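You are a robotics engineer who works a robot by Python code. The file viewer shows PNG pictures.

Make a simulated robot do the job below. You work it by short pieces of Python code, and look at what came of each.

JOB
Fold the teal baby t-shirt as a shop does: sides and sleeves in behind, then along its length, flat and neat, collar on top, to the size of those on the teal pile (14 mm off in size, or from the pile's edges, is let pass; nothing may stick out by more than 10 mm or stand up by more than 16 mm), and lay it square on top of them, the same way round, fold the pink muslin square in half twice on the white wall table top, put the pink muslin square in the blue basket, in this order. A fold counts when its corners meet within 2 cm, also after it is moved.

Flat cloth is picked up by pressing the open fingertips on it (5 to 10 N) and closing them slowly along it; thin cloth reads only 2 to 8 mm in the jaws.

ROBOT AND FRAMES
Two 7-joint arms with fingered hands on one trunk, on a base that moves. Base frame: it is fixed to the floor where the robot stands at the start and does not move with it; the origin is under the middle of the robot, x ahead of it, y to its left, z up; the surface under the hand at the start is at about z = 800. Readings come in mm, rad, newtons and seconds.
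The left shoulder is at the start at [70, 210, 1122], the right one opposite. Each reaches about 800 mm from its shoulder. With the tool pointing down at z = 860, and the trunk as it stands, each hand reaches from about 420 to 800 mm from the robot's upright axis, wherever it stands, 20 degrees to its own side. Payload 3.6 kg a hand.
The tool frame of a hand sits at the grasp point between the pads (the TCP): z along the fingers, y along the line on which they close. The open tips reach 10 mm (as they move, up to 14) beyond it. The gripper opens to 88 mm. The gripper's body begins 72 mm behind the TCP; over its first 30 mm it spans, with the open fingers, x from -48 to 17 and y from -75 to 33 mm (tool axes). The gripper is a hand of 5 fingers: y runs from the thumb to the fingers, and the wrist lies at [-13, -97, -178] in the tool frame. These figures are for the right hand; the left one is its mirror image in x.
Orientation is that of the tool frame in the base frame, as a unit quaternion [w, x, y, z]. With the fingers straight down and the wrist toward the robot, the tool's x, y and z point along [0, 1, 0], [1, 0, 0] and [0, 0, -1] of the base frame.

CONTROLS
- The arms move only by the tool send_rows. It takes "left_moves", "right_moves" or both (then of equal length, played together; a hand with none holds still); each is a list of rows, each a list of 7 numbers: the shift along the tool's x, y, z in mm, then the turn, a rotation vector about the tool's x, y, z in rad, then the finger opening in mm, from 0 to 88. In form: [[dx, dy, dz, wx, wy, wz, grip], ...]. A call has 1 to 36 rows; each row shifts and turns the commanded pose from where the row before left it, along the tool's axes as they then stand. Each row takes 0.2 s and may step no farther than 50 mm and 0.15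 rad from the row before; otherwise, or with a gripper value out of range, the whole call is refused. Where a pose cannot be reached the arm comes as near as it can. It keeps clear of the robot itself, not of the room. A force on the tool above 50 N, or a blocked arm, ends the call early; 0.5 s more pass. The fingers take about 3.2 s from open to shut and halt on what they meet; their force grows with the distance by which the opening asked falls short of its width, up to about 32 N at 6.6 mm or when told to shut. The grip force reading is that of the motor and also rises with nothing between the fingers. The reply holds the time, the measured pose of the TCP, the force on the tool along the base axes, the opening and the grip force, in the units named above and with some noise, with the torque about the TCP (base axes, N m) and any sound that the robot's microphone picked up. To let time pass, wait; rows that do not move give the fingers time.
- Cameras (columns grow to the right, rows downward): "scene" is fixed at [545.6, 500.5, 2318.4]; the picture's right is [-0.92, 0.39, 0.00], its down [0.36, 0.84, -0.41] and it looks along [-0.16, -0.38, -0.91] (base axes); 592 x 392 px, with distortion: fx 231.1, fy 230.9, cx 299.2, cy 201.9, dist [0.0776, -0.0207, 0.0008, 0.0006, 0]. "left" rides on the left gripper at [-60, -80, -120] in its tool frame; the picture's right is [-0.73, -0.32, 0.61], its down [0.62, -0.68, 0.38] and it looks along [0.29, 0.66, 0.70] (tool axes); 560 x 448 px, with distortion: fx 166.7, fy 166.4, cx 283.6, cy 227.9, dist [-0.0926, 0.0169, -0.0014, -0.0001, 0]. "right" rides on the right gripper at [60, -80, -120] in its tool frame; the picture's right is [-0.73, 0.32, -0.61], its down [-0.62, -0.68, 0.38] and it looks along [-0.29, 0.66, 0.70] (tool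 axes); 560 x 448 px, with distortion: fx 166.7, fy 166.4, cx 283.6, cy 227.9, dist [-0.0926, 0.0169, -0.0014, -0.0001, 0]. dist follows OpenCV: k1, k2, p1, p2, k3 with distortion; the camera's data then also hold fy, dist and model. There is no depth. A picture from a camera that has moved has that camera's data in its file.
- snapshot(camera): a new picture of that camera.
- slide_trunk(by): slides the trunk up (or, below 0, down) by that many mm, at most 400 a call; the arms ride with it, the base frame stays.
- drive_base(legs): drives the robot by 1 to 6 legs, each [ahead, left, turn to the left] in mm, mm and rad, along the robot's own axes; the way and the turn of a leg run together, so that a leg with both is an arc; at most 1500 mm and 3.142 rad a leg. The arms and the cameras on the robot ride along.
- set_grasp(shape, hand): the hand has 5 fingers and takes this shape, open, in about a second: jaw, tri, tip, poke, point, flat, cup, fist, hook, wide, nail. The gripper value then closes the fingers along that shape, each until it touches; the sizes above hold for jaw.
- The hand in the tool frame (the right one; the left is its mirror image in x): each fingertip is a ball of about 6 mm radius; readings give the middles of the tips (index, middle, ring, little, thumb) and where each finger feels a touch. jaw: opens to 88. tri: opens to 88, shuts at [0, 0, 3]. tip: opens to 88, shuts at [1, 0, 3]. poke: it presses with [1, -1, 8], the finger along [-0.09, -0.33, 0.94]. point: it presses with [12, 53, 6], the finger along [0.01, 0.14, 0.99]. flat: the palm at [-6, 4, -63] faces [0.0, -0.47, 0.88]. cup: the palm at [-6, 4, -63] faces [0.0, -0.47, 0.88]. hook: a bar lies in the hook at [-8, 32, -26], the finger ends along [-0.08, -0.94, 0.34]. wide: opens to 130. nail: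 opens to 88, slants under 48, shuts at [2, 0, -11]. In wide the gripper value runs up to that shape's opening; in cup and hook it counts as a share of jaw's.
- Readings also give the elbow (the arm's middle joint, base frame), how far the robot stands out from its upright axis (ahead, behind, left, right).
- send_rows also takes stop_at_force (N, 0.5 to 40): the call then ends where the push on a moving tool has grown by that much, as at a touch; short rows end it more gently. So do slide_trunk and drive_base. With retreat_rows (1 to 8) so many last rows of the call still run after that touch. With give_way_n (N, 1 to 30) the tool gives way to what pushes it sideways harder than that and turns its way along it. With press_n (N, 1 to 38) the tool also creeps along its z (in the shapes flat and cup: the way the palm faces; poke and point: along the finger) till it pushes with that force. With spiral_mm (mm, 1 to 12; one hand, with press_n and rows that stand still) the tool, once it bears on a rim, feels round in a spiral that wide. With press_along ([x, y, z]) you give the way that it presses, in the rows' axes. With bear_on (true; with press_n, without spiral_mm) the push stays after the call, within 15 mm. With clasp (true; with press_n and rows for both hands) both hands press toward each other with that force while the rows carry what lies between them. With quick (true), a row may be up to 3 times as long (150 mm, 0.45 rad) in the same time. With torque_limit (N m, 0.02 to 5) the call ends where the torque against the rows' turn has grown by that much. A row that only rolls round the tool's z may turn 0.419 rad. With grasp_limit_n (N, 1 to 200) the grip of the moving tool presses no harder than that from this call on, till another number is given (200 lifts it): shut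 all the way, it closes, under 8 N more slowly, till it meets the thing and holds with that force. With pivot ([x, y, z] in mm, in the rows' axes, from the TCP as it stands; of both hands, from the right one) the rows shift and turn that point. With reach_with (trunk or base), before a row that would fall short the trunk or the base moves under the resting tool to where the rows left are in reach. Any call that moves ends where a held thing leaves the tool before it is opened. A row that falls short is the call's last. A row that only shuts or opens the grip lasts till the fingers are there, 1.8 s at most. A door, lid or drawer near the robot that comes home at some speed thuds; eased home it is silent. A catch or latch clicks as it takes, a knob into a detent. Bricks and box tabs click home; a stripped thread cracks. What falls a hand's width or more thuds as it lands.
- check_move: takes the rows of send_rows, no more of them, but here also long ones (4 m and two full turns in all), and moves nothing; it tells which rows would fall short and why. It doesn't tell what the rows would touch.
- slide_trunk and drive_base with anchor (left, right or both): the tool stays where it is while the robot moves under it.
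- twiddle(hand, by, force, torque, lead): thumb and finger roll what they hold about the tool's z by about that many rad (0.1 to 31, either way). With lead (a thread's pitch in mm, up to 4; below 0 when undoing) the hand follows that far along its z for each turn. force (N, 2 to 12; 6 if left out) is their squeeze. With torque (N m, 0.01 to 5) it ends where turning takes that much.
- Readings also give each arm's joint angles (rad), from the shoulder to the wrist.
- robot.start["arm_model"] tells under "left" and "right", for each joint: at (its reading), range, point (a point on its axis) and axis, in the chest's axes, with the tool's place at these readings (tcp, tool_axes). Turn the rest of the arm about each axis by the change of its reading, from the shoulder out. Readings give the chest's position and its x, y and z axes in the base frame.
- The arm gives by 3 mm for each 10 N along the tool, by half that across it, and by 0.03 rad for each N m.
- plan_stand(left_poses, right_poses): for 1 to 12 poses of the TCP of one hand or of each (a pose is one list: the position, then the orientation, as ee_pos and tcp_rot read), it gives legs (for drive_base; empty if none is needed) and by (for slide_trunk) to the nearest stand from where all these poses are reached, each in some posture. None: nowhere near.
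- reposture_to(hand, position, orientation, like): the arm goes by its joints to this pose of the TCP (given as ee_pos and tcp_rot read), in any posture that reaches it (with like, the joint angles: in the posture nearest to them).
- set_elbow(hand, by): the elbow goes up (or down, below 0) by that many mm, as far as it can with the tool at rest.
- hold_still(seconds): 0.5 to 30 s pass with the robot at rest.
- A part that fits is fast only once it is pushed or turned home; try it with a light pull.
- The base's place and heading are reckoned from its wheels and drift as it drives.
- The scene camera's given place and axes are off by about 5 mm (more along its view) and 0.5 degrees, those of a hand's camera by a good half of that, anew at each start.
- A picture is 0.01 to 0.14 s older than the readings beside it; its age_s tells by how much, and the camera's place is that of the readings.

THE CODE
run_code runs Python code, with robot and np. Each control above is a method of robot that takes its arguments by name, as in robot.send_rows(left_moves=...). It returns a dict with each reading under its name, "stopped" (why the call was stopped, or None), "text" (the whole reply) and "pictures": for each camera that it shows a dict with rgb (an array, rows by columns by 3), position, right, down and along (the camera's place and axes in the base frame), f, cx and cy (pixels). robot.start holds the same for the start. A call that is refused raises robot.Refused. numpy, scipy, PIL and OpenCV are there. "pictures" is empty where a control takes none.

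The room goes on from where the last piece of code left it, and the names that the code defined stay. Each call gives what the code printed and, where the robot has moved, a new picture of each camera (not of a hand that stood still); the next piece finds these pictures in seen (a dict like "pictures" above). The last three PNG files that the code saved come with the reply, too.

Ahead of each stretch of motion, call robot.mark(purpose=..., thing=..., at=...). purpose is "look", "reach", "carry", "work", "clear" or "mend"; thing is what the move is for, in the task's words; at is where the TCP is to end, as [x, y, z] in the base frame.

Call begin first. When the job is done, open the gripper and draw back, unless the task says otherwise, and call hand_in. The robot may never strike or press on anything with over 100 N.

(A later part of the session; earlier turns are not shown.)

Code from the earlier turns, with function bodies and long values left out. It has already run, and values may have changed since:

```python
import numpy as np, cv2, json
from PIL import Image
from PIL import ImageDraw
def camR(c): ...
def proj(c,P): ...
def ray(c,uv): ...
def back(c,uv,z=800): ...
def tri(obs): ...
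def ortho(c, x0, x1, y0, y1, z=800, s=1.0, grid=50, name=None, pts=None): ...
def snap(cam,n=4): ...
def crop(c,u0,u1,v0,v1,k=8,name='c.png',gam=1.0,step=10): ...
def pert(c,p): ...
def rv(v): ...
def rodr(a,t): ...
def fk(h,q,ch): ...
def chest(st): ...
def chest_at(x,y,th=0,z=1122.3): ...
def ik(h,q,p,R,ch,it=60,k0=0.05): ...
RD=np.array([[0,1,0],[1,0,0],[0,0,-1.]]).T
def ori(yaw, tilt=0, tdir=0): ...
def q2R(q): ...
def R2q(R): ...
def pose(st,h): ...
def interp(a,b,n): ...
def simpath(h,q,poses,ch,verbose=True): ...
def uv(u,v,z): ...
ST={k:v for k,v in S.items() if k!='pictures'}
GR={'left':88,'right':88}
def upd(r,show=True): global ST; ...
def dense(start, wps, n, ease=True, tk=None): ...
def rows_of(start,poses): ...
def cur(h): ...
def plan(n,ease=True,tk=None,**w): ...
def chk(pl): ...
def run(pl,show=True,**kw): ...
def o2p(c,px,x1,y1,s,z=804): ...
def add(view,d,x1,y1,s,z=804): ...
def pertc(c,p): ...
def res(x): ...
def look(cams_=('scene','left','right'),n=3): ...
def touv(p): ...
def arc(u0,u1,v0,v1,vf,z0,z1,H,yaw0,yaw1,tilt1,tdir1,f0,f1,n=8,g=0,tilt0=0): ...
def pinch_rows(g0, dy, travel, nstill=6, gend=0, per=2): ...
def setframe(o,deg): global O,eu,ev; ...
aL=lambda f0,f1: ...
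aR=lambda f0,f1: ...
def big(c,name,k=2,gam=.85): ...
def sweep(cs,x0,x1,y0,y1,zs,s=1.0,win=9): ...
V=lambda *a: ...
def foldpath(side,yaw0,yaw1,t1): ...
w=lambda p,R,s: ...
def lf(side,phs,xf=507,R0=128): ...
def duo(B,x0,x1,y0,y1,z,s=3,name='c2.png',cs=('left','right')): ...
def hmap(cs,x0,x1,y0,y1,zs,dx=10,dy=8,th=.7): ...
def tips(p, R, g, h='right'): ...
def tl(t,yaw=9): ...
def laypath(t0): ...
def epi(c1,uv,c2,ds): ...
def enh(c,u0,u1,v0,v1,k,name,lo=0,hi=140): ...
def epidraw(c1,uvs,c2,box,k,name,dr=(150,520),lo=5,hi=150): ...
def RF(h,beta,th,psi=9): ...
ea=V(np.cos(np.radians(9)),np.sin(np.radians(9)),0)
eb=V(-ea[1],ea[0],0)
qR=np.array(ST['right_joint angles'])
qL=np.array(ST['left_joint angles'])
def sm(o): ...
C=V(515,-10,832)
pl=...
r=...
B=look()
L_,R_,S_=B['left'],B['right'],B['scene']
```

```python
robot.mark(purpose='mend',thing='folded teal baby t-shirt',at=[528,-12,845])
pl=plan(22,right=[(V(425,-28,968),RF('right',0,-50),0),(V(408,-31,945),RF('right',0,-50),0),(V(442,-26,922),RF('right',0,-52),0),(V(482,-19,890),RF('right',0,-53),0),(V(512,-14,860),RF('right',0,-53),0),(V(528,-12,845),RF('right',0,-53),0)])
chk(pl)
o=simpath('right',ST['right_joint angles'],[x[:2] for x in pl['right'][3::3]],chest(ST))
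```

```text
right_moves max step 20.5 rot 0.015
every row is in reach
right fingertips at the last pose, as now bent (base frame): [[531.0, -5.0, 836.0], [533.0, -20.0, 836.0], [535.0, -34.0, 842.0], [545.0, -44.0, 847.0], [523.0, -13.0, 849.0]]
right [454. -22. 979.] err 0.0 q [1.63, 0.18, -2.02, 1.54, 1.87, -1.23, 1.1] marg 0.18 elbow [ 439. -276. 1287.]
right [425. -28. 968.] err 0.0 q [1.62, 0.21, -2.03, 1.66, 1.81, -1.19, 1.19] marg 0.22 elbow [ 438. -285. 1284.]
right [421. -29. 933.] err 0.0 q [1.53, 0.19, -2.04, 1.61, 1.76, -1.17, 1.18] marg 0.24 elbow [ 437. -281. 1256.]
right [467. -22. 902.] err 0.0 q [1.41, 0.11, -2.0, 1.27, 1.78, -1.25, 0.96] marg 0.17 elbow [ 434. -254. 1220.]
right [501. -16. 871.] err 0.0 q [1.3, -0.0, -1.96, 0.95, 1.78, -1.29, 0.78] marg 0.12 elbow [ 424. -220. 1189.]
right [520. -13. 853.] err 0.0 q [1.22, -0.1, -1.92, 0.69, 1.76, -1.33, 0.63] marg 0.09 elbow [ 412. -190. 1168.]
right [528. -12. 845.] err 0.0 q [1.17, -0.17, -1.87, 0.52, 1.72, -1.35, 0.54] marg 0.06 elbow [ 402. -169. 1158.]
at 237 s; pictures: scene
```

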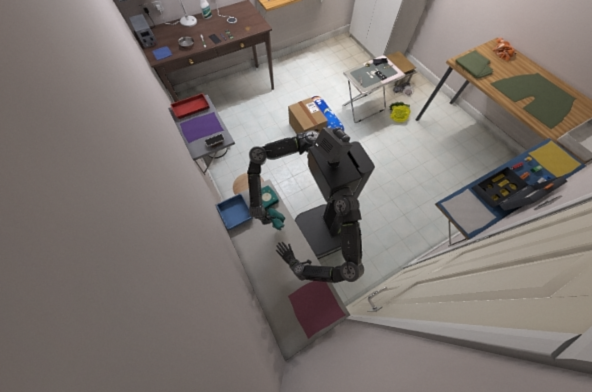

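```python
r=run(pl)
print(ST['chest position'],ST['right_joint angles'],ST['right_fingertips'])
B=look()
L_,R_,S_=B['left'],B['right'],B['scene']
enh(L_,220,400,120,260,6,'c1.png',5,170)
enh(R_,150,380,140,360,4,'c2.png',5,170)
enh(S_,245,305,190,245,16,'c3.png',5,170)
```

```text
t 242.6 stopped None
  left [466.2, 197.6, 870.1] F [0.7, -1.0, -0.2] open 80.6 ff 0.1 elbow [221.0, 446.0, 1175.0]
  right [529.1, -10.9, 844.8] F [1.2, -0.8, 0.6] open 6.5 ff 6.7 elbow [403.0, -172.0, 1160.0]
  err right [ 1.1  1.1 -0.2] deg 0.1
[63.4, -36.4, 1282.6] [1.178, -0.159, -1.892, 0.541, 1.738, -1.344, 0.553] [[5.7, 8.5, 3.6], [-9.0, 9.1, 2.0], [-23.5, 3.7, 1.2], [-35.1, 5.2, -10.0], [-1.6, -7.6, 1.7]]
at 243 s; pictures: scene, right, c1.png, c2.png, c3.png
```

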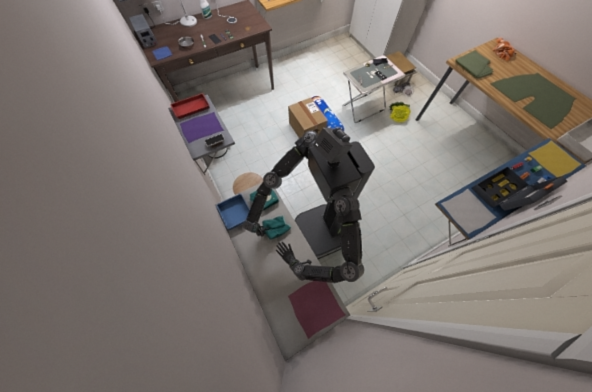

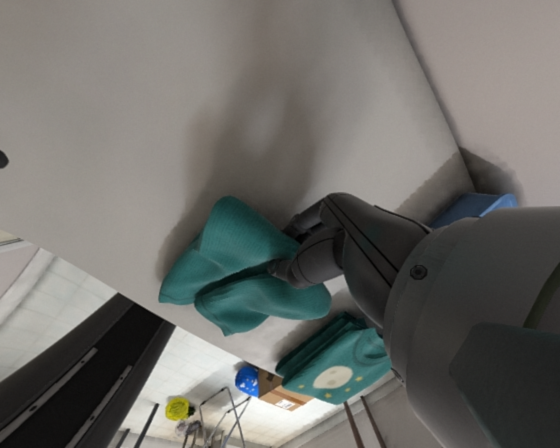

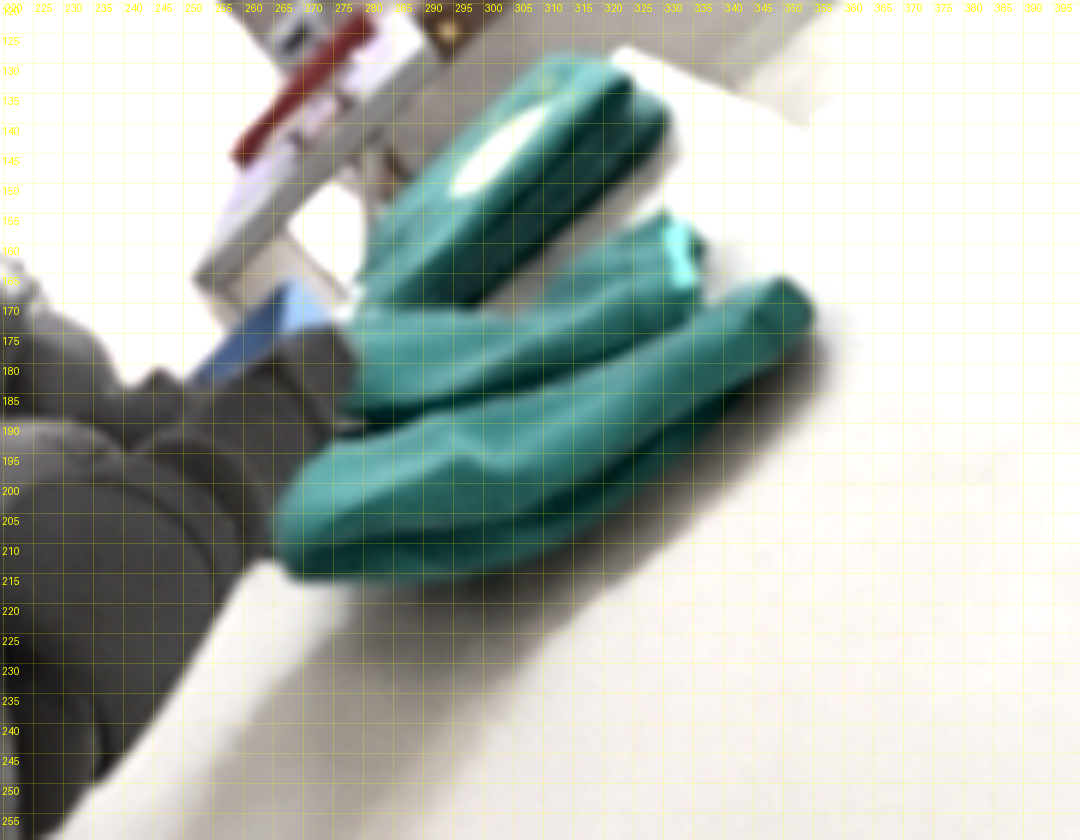

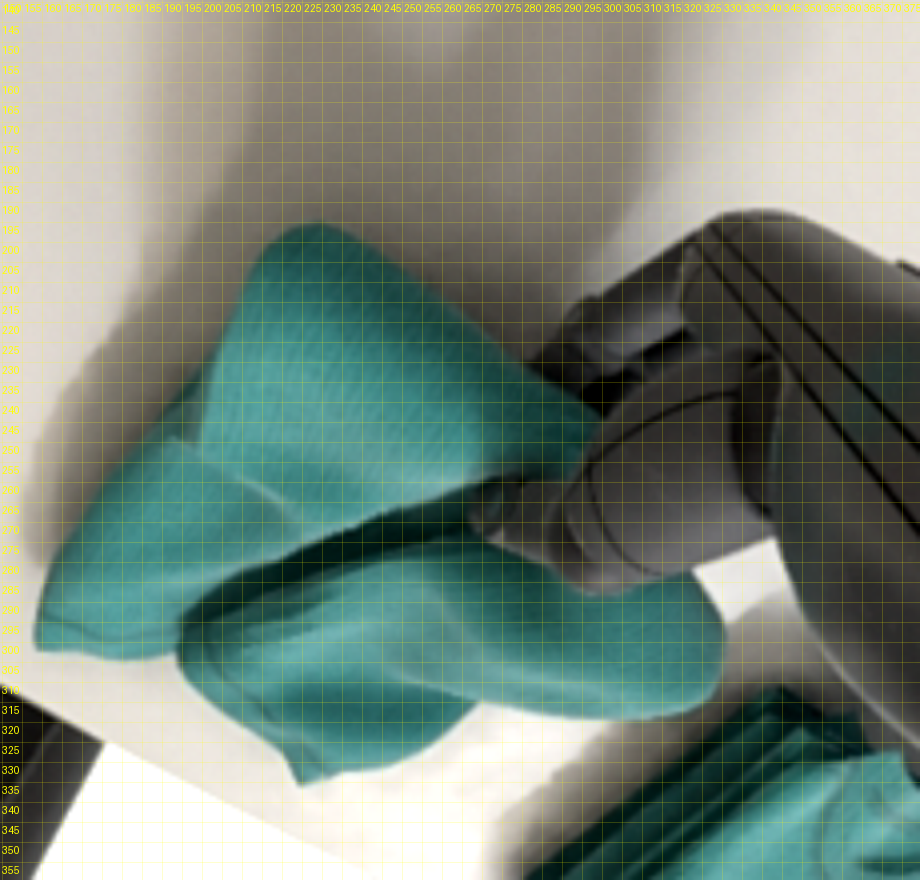

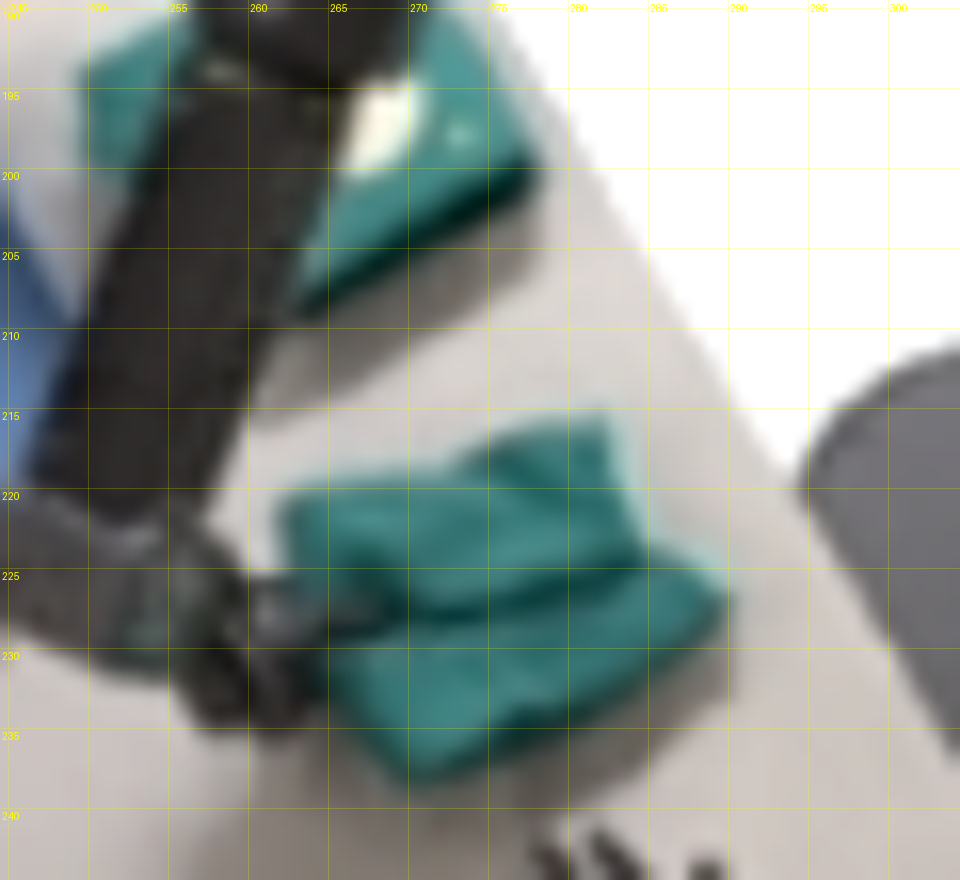

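```python
Bt=look(n=6)
duo(Bt,340,600,-120,100,822,s=3,name='c1.png',cs=('right','scene'))
L_,R_,S_=Bt['left'],Bt['right'],Bt['scene']
print('hemL',tri([(L_,(352,168)),(R_,(158.5,301.5)),(S_,(290,226.5))]))
print('hemR',tri([(L_,(331,154.5)),(R_,(225,336)),(S_,(282,215.5))]))
print('foldL',tri([(L_,(266,209)),(R_,(225,197)),(S_,(270,238))]))
print('foldR',tri([(R_,(328,305)),(S_,(262,220.5))]))
print('kinkL',tri([(L_,(297,195)),(R_,(193,249)),(S_,(277.5,233))]))
print('ridge end',tri([(L_,(334,166)),(R_,(198,303)),(S_,(284,223))]))
d=dict(R_); d['rgb']=np.clip((R_['rgb'].astype(float)-5)/150*255,0,255); crop(d,150,340,185,345,6,'c2.png',gam=.8,step=50)
d=dict(L_); d['rgb']=np.clip((L_['rgb'].astype(float)-5)/130*255,0,255); crop(d,255,365,145,225,11,'c3.png',gam=.7,step=50)
```

```text
hemL (array([380.4,  22.5, 818.8]), [array([-0.4, -2.1]), array([ 2.9, -1.3]), array([0.2, 0.4])])
hemR (array([400.4, -69.6, 823.3]), [array([-0.3, -0.8]), array([3.7, 0.3]), array([0.6, 0.5])])
foldL (array([532.9,  57.1, 862.8]), [array([-0.9,  1.1]), array([0.4, 4.2]), array([0.1, 0.1])])
foldR (array([539.2, -76.4, 861.6]), [array([ 3. , -0.8]), array([ 0.4, -0. ])])
kinkL (array([476.5,  41.7, 844. ]), [array([-0.3, -0.5]), array([2.8, 2.7]), array([0.2, 0.6])])
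ridge end (array([407.7, -14.3, 819.4]), [array([-0.7,  1.3]), array([2.5, 4.3]), array([0.5, 0.6])])
at 243 s; pictures: c1.png, c2.png, c3.png
```

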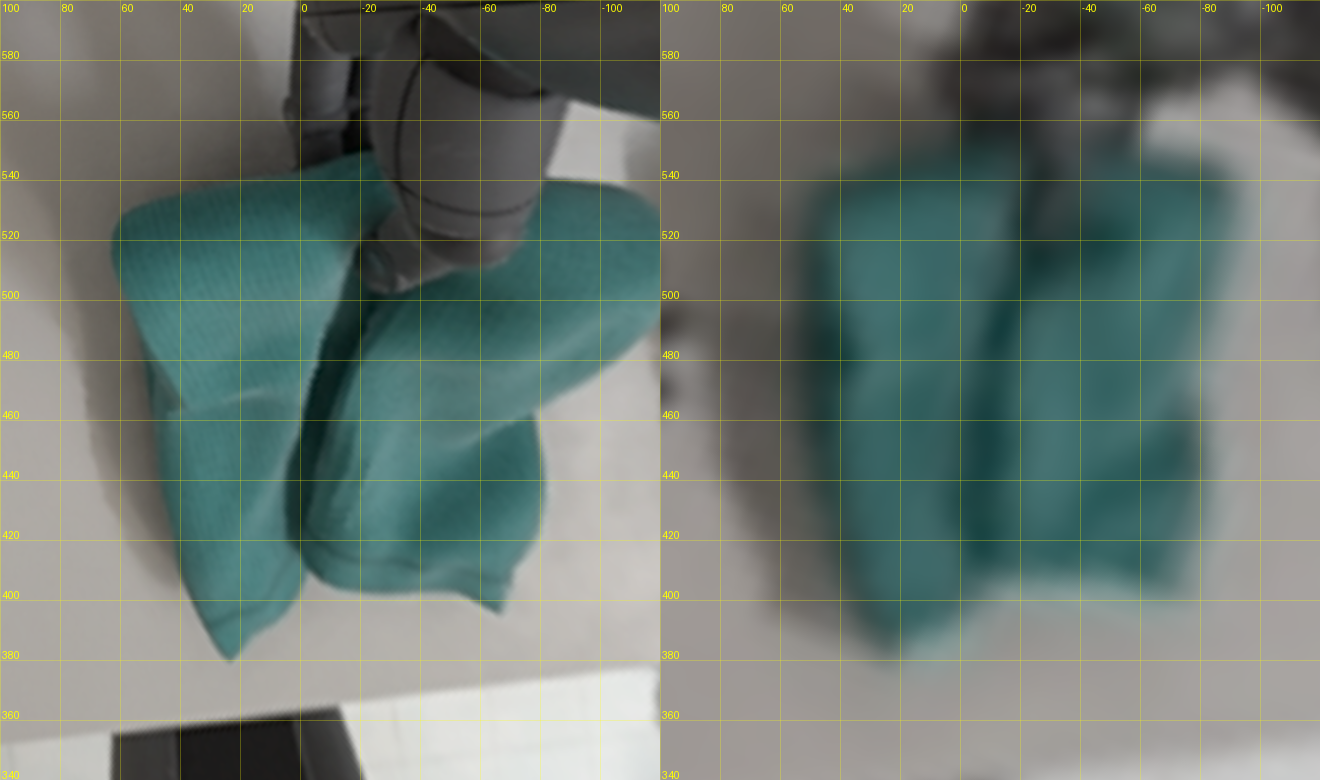

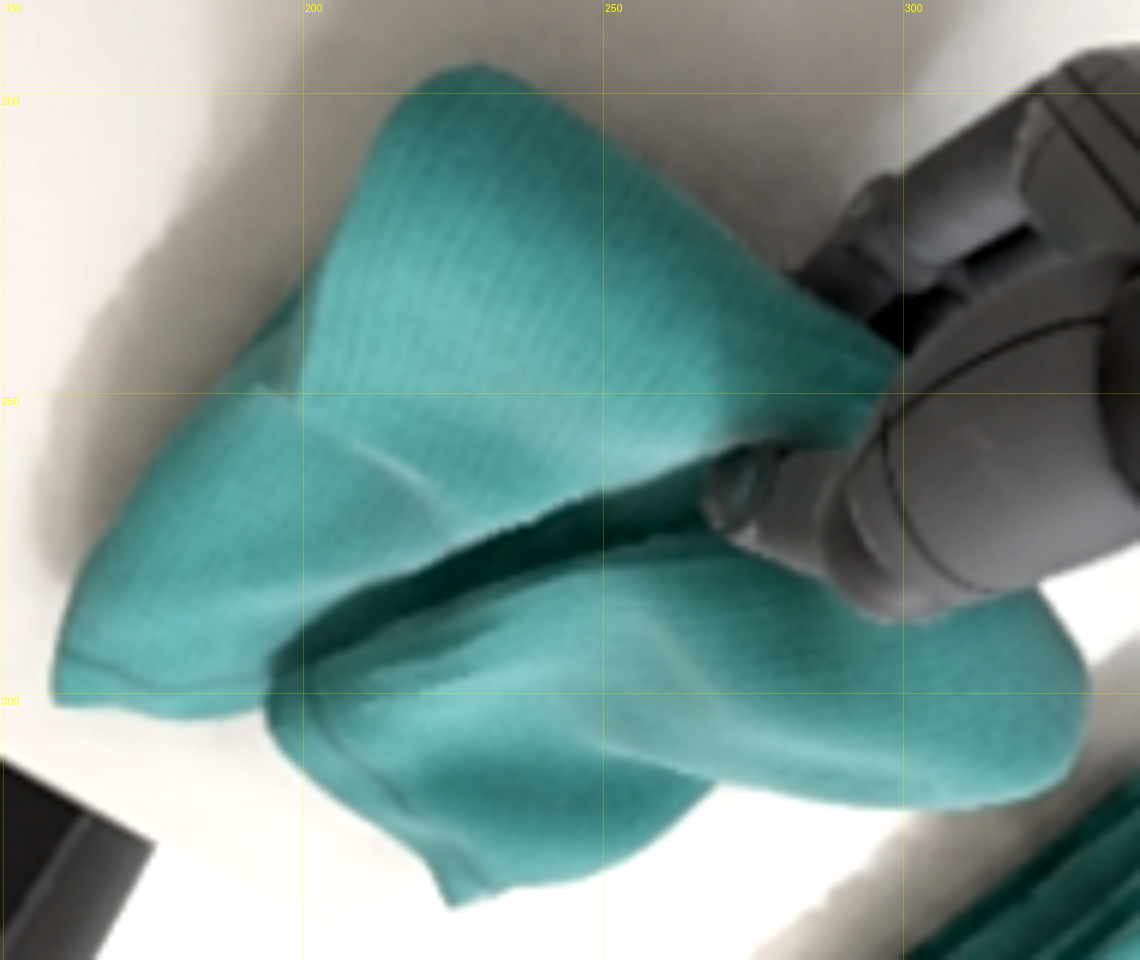

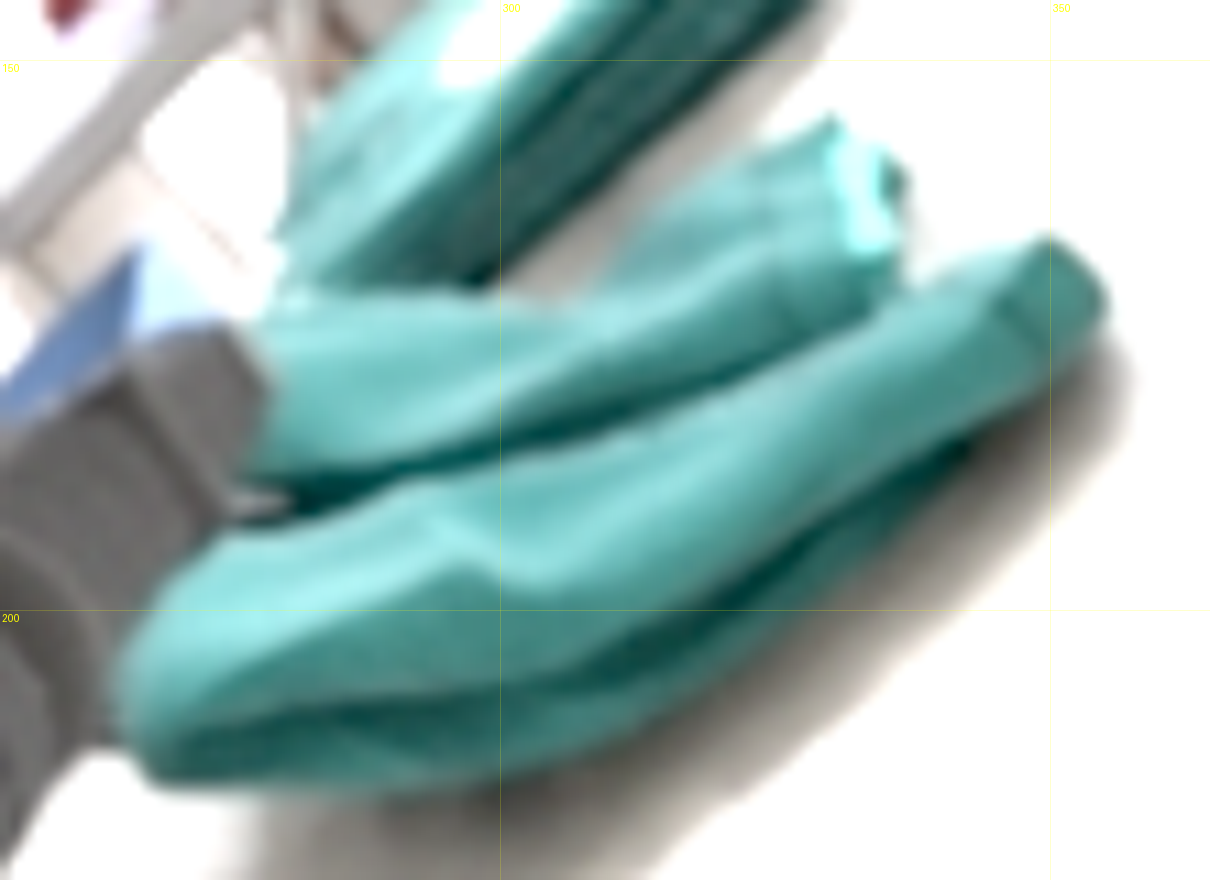

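```python
def backy(c,uv,y):
    D=ray(c,uv); t=(y-c['position'][1])/D[:,1]; return c['position']+D*t[:,None]
for y in [55,40]:
    print(y)
    print(' bottom',backy(L_,[(268,215),(278,216),(290,216),(305,214),(325,203)],y).round().tolist())
    print(' tip   ',backy(L_,[(265,207),(268,199),(275,193)],y).round().tolist())
    print(' hem side edge',backy(L_,[(271,207),(283,202),(297,196),(304,198),(320,185)],y).round().tolist())
    print(' gap',backy(L_,[(272,212),(285,209),(305,207),(322,199)],y).round().tolist())
print(backy(L_,[(275,193),(283,192),(292,188),(300,187)],10).round().tolist())
pR,RR=pose(ST,'right'); print(pR,RR.round(2))
G=V(516,33,845)
for be in [45,55]:
    Rl=RF('left',be,-50)
    print(be,'axes',Rl.round(2).T.tolist(),'tips',tips(G,Rl,44,'left').round().tolist(),'cam',(G+Rl@V(-60,-80,-120)).round(),'rcam',R_['position'].round(),'wrist',(G+Rl@V(13,-97,-178)).round(),(pR+RR@V(-13,-97,-178)).round())
```

```text
55
 bottom [[538.0, 55.0, 851.0], [526.0, 55.0, 838.0], [509.0, 55.0, 824.0], [486.0, 55.0, 810.0], [446.0, 55.0, 807.0]]
 tip    [[530.0, 55.0, 867.0], [514.0, 55.0, 875.0], [497.0, 55.0, 875.0]]
 hem side edge [[521.0, 55.0, 860.0], [498.0, 55.0, 854.0], [473.0, 55.0, 847.0], [467.0, 55.0, 837.0], [433.0, 55.0, 840.0]]
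 gap [[528.0, 55.0, 851.0], [506.0, 55.0, 841.0], [476.0, 55.0, 822.0], [445.0, 55.0, 816.0]]
40
 bottom [[548.0, 40.0, 844.0], [535.0, 40.0, 830.0], [517.0, 40.0, 815.0], [492.0, 40.0, 801.0], [450.0, 40.0, 797.0]]
 tip    [[539.0, 40.0, 861.0], [522.0, 40.0, 869.0], [504.0, 40.0, 870.0]]
 hem side edge [[530.0, 40.0, 854.0], [506.0, 40.0, 847.0], [479.0, 40.0, 841.0], [472.0, 40.0, 829.0], [436.0, 40.0, 832.0]]
 gap [[537.0, 40.0, 844.0], [513.0, 40.0, 833.0], [482.0, 40.0, 813.0], [449.0, 40.0, 808.0]]
[[518.0, 10.0, 859.0], [505.0, 10.0, 851.0], [486.0, 10.0, 846.0], [473.0, 10.0, 838.0]]
[529.1 -10.9 844.8] [[-0.2  0.6 -0.8]
 [ 1.   0.1 -0.1]
 [-0.  -0.8 -0.6]]
45 axes [[-0.65, 0.61, -0.45], [0.63, 0.1, -0.77], [-0.42, -0.78, -0.45]] tips [[535.0, 30.0, 824.0], [527.0, 38.0, 818.0], [520.0, 49.0, 812.0], [517.0, 66.0, 811.0], [497.0, 29.0, 866.0]] cam [555.  82. 988.] rcam [566.  56. 980.] wrist [522. 171. 994.] [ 614.  -10. 1029.]
55 axes [[-0.71, 0.47, -0.53], [0.63, 0.1, -0.77], [-0.31, -0.88, -0.37]] tips [[536.0, 31.0, 825.0], [527.0, 37.0, 818.0], [518.0, 46.0, 811.0], [513.0, 62.0, 807.0], [497.0, 29.0, 867.0]] cam [544. 102. 982.] rcam [566.  56. 980.] wrist [500. 186. 978.] [ 614.  -10. 1029.]
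at 243 s; pictures: none, as the robot has not moved
```

```python
G=V(515,35,846)
for be,th in [(55,-50),(55,-42),(55,-35),(60,-45),(60,-38),(50,-35)]:
    Rl=RF('left',be,th); cm=G+Rl@V(-60,-80,-120)
    cm0=cm-Rl[:,2]*50
    print(be,th,'cam',cm.round(),'d %.0f %.0f'%(np.linalg.norm(cm-R_['position']),np.linalg.norm(cm0-R_['position'])),'tips',tips(G,Rl,44,'left').round().tolist())
```

```text
55 -50 cam [543. 104. 983.] d 54 95 tips [[535.0, 33.0, 826.0], [526.0, 39.0, 819.0], [517.0, 48.0, 812.0], [512.0, 64.0, 808.0], [496.0, 31.0, 868.0]]
55 -42 cam [524. 101. 987.] d 62 98 tips [[538.0, 33.0, 829.0], [529.0, 39.0, 821.0], [522.0, 49.0, 813.0], [517.0, 65.0, 809.0], [493.0, 30.0, 865.0]]
55 -35 cam [507.  98. 989.] d 73 104 tips [[539.0, 33.0, 831.0], [532.0, 40.0, 823.0], [526.0, 49.0, 814.0], [522.0, 66.0, 810.0], [491.0, 30.0, 862.0]]
60 -45 cam [526. 112. 982.] d 69 107 tips [[537.0, 33.0, 828.0], [528.0, 38.0, 820.0], [520.0, 47.0, 811.0], [514.0, 62.0, 807.0], [494.0, 30.0, 866.0]]
60 -38 cam [509. 109. 983.] d 78 112 tips [[539.0, 33.0, 830.0], [531.0, 39.0, 822.0], [524.0, 47.0, 813.0], [519.0, 63.0, 807.0], [492.0, 30.0, 863.0]]
50 -35 cam [512.  88. 993.] d 65 93 tips [[539.0, 33.0, 831.0], [532.0, 41.0, 823.0], [526.0, 51.0, 815.0], [523.0, 68.0, 812.0], [491.0, 30.0, 862.0]]
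at 243 s; pictures: none, as the robot has not moved
```

```python
robot.mark(purpose='mend',thing='left fold corner of the teal baby t-shirt',at=[540,80,873])
r=upd(robot.set_grasp(shape='jaw',hand='left')); GR['left']=88.
Rl=RF('left',55,-42); G=V(520,32,850)
print(tips(G,Rl,58,'left').round().tolist())
Pp=G-55*Rl[:,2]
pl=plan(14,left=[(V(510,150,885),RF('left',40,-20,-20),70),(Pp,Rl,58)])
chk(pl)
a=np.array(rows_of(cur('left'),pl['left'])); print(np.linalg.norm(a[:,3:6],axis=1).max())
for p,R,g in pl['left'][::2]: print(p.round(),tips(p,R,g,'left')[:,2].min().round(),tips(p,R,g,'left')[:,1].min().round(),(p+R@V(-60,-80,-120)).round())
```

```text
t 243.9 stopped None
  left [466.2, 197.5, 870.1] F [0.5, -0.9, -0.4] open 84.0 ff 0.0 elbow [221.0, 446.0, 1175.0]
  right [529.2, -11.1, 844.5] F [1.3, -0.9, 0.6] open 6.5 ff 7.2 elbow [403.0, -171.0, 1160.0]
[[548.0, 31.0, 828.0], [539.0, 37.0, 820.0], [532.0, 46.0, 812.0], [527.0, 63.0, 808.0], [493.0, 26.0, 873.0]]
left_moves max step 17.7 rot 0.284
every row is in reach
left fingertips at the last pose, as now bent (base frame): [[573.0, 81.0, 842.0], [565.0, 87.0, 832.0], [560.0, 98.0, 822.0], [553.0, 120.0, 824.0], [506.0, 67.0, 907.0]]
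0.2844829344618056
[468. 197. 871.] 854.0 149.0 [382. 289. 963.]
[474. 193. 875.] 861.0 148.0 [391. 276. 978.]
[488. 182. 881.] 875.0 145.0 [ 418.  244. 1006.]
[505. 159. 885.] 862.0 136.0 [ 471.  202. 1031.]
[519. 129. 883.] 848.0 118.0 [ 514.  177. 1032.]
[529.  99. 878.] 838.0 95.0 [ 534.  158. 1023.]
[533.  84. 874.] 833.0 79.0 [ 541.  148. 1016.]
at 244 s; pictures: scene, left
```

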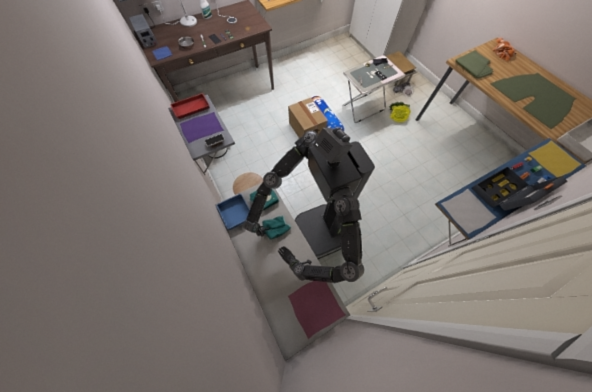

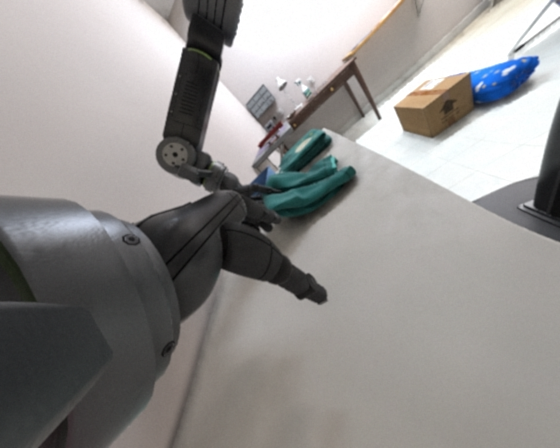

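```python
pl=plan(28,left=[(V(510,150,885),RF('left',40,-20,-20),70),(Pp,Rl,58)])
a=np.array(rows_of(cur('left'),pl['left'])); print(np.linalg.norm(a[:,3:6],axis=1).max())
r=run(pl)
print(ST['left_joint angles'],ST['left_fingertips'])
B=look(n=5)
L_,R_,S_=B['left'],B['right'],B['scene']
def mark_pts(c,pts,box,k,name,lo=5,hi=160,step=50,gam=.8):
    u0,u1,v0,v1=box
    d=dict(c); d['rgb']=np.clip((c['rgb'].astype(float)-lo)/(hi-lo)*255,0,255); crop(d,u0,u1,v0,v1,k,name,gam=gam,step=step)
    I=Image.open(name); D=ImageDraw.Draw(I)
    for P in pts:
        u,v=proj(c,np.array(P,float)); X=(u-u0+.5)*k;Y=(v-v0+.5)*k
        D.ellipse([X-4,Y-4,X+4,Y+4],outline='red'); D.text((X+5,Y+3),'%d,%d,%d'%tuple(P),fill='yellow')
    I.save(name)
T=list(tips(G,Rl,58,'left'))+[G]
mark_pts(L_,T,(200,420,140,340),5,'c1.png',step=20)
mark_pts(R_,T,(120,340,130,340),5,'c2.png',step=20)
```

```text
0.14376244293973306
t 250.1 stopped None
  left [534.1, 79.6, 873.3] F [1.8, -2.2, -2.7] open 60.2 ff 0.0 elbow [339.0, 382.0, 1201.0]
  right [529.3, -11.0, 844.4] F [1.0, -1.3, 0.4] open 6.5 ff 7.0 elbow [402.0, -170.0, 1160.0]
  err left [ 0.3 -0.2 -0.1] deg 0.3
[1.255, 0.831, -2.051, 1.581, 2.159, -0.253, 0.915] [[-5.1, 34.9, 3.2], [8.7, 34.8, 2.5], [22.6, 36.6, -0.6], [36.5, 35.8, -11.0], [0.3, -36.2, 2.5]]
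at 250 s; pictures: scene, left, c1.png, c2.png
```

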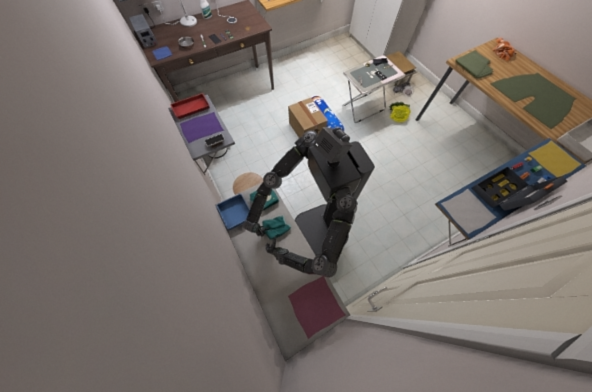

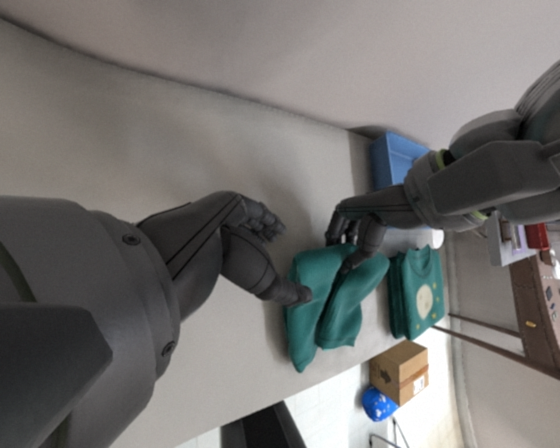

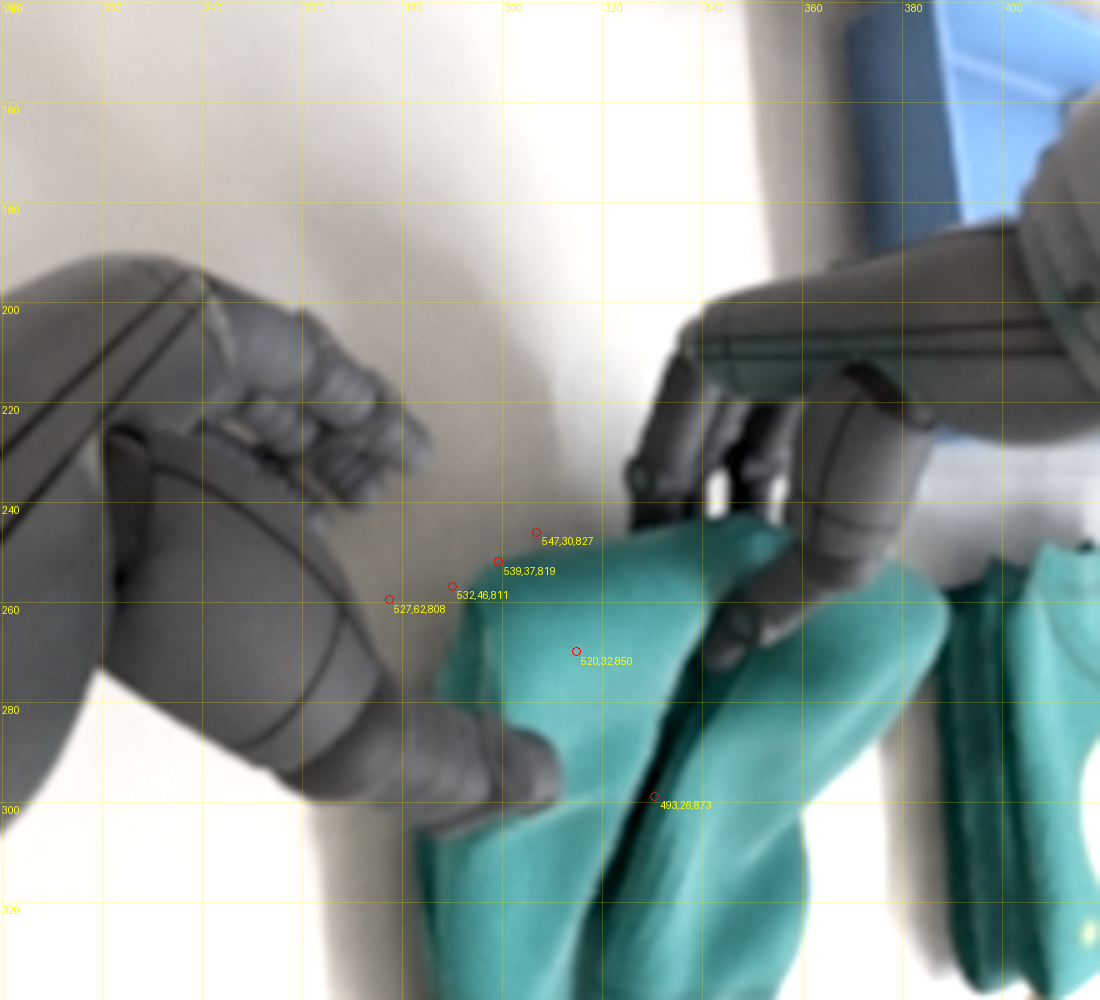

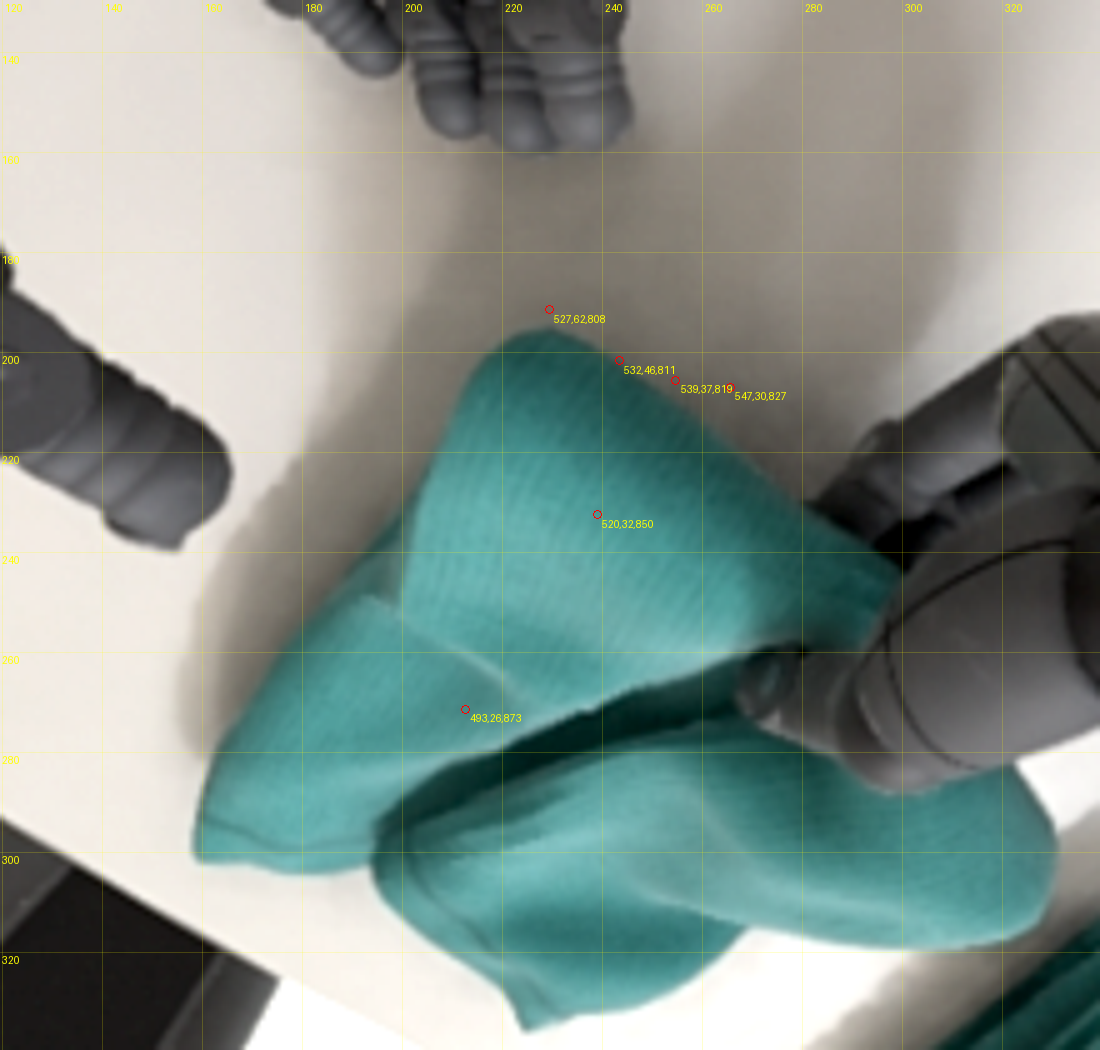

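```python
robot.mark(purpose='reach',thing='left fold corner of the teal baby t-shirt',at=[517,33,846])
pl=plan(8,left=[(V(520,33,850.5),Rl,56)])
pl['left']+=[(V(519,33,849.5),Rl,46),(V(518,33,848),Rl,34),(V(517,33,846),Rl,22),(V(517,33,846),Rl,0),(V(517,33,846),Rl,0),(V(517,33,846),Rl,0)]
chk(pl)
r=run(pl,grasp_limit_n=8)
print(ST['left_fingertips'],ST['right_fingertips'])
B=look(n=5)
L_,R_,S_=B['left'],B['right'],B['scene']
mark_pts(L_,[],(200,420,170,390),5,'c1.png',step=20)
mark_pts(R_,[],(120,340,130,350),5,'c2.png',step=20)
```

```text
left_moves max step 11.3 rot 0.001
every row is in reach
left fingertips at the last pose, as now bent (base frame): [[545.0, 32.0, 825.0], [536.0, 38.0, 816.0], [529.0, 48.0, 808.0], [523.0, 64.0, 805.0], [490.0, 26.0, 869.0]]
t 254.8 stopped None
  left [517.2, 33.1, 846.8] F [2.6, -3.0, -2.4] open 0.0 ff 7.9 elbow [366.0, 347.0, 1194.0]
  right [529.3, -11.0, 844.4] F [1.1, -1.0, 0.0] open 6.5 ff 7.6 elbow [402.0, -170.0, 1160.0]
  err left [0.2 0.1 0.8] deg 0.1
[[-4.9, 7.0, 5.6], [8.5, 4.6, 5.0], [23.4, 0.9, 0.7], [35.4, -0.4, -10.5], [0.5, -11.5, 4.3]] [[5.7, 8.5, 3.6], [-9.0, 9.1, 2.0], [-23.5, 3.7, 1.2], [-35.1, 5.2, -10.0], [-1.6, -7.6, 1.7]]
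at 256 s; pictures: scene, left, c1.png, c2.png
```

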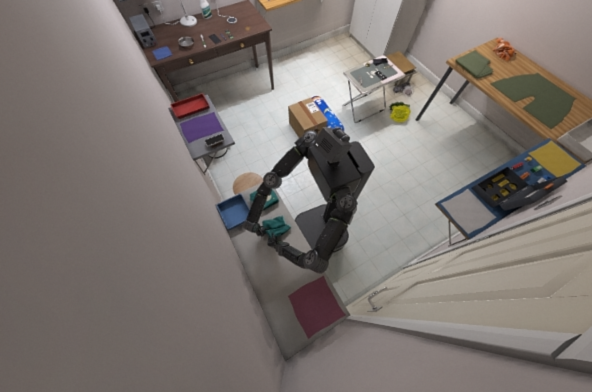

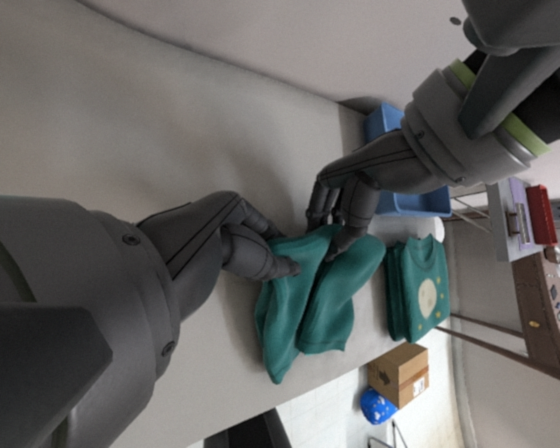

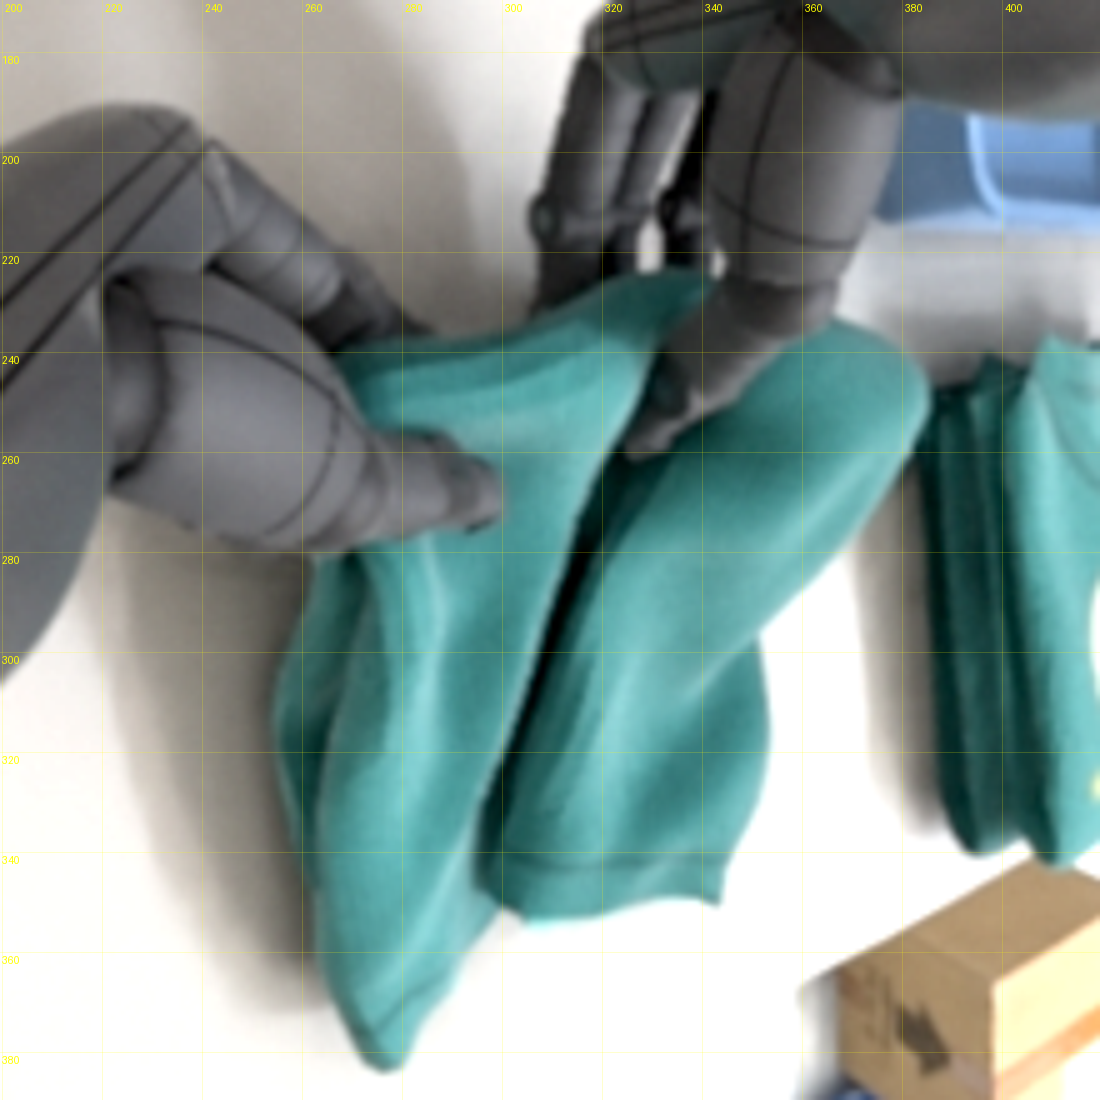

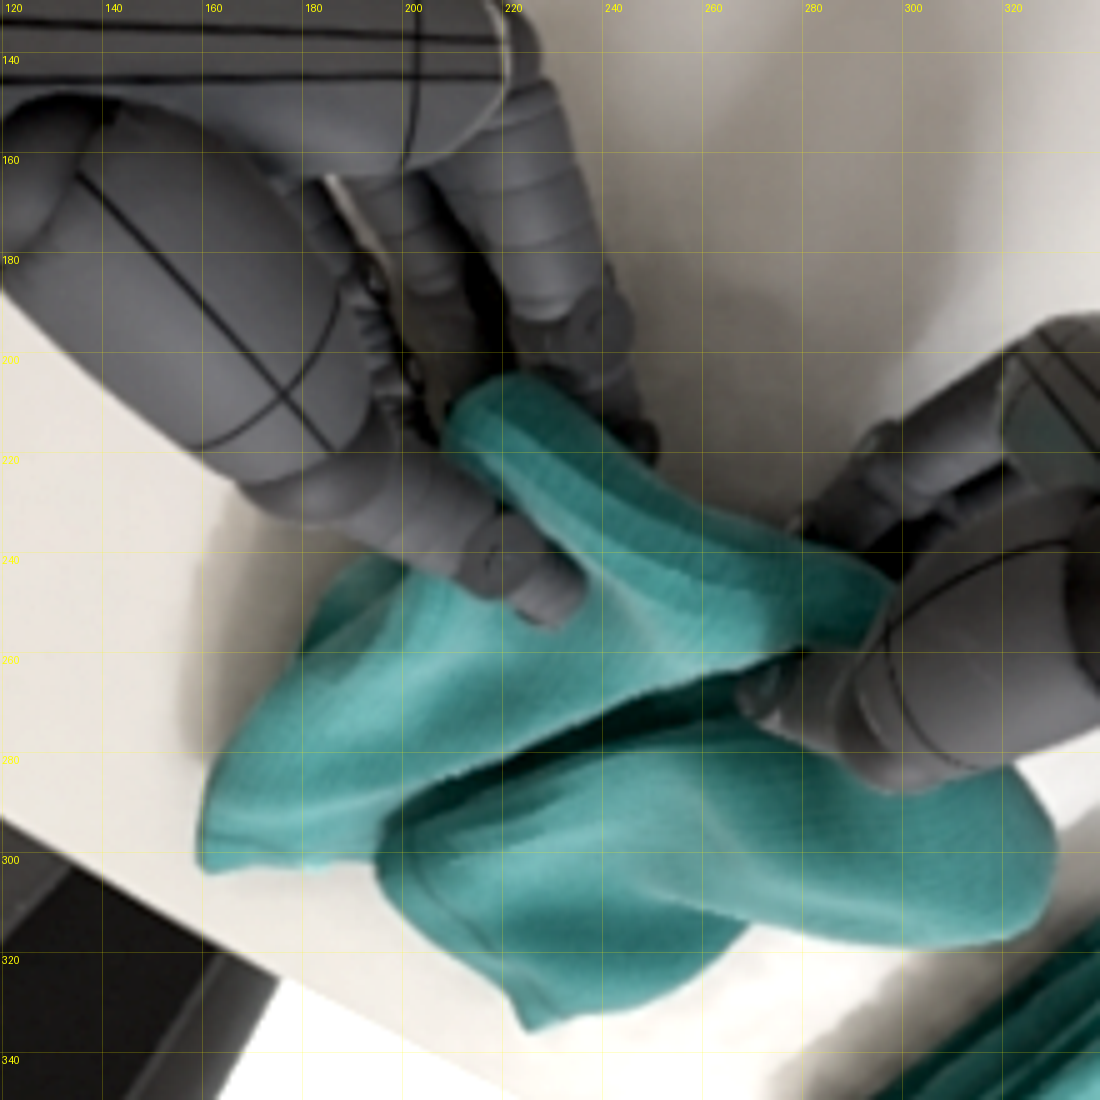

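```python
print('foldR',tri([(L_,(380,243)),(R_,(326,300))]), 'side',tri([(L_,(352,295)),(R_,(268,314))]))
robot.mark(purpose='mend',thing='right fold corner of the teal baby t-shirt',at=[523,-55,847])
p0,R0,_=cur('right')
Rr=RF('right',52,-44)
path=dense((p0,R0,40),[(V(527,-28,846),RF('right',20,-50),42),(V(523,-55,848),Rr,44)],13)
pl={'right':[(p0,R0,20),(p0,R0,38)]+path}
chk(pl)
print(tips(V(523,-55,848),Rr,44).round().tolist())
r=run(pl)
print(ST['left_fingertips'],ST['right_fingertips'])
B=look(n=5)
L_,R_,S_=B['left'],B['right'],B['scene']
pR=pose(ST,'right')[0]
mark_pts(L_,[pR],(220,440,170,390),5,'c1.png',step=20)
mark_pts(R_,[pR],(130,350,170,390),5,'c2.png',step=20)
```

```text
foldR (array([538.9, -61.7, 870.4]), [array([-2.2, -1.3]), array([0.1, 3. ])]) side (array([475.6, -58.8, 840.8]), [array([0.6, 0.4]), array([-0.1, -0.8])])
right_moves max step 6.0 rot 0.124
every row is in reach
right fingertips at the last pose, as now bent (base frame): [[530.0, -48.0, 844.0], [523.0, -59.0, 836.0], [515.0, -71.0, 832.0], [516.0, -86.0, 829.0], [516.0, -56.0, 852.0]]
[[543.0, -46.0, 830.0], [537.0, -55.0, 822.0], [533.0, -67.0, 815.0], [534.0, -84.0, 812.0], [502.0, -57.0, 867.0]]
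t 260.9 stopped None
  left [517.0, 32.3, 846.0] F [2.4, -3.0, -2.4] open 0.0 ff 8.3 elbow [366.0, 347.0, 1193.0]
  right [522.3, -55.6, 847.8] F [1.7, 0.1, 0.4] open 43.2 ff 0.0 elbow [359.0, -384.0, 1127.0]
  err right [-0.7 -0.6 -0.2] deg 0.4
[[-4.9, 7.0, 5.6], [8.5, 4.6, 5.0], [23.4, 0.9, 0.7], [35.4, -0.4, -10.5], [0.5, -11.5, 4.3]] [[5.0, 27.9, 2.8], [-9.7, 27.9, 3.9], [-22.3, 27.5, -1.0], [-36.1, 30.3, -10.2], [0.1, -27.7, 3.1]]
at 261 s; pictures: scene, right, c1.png, c2.png
```

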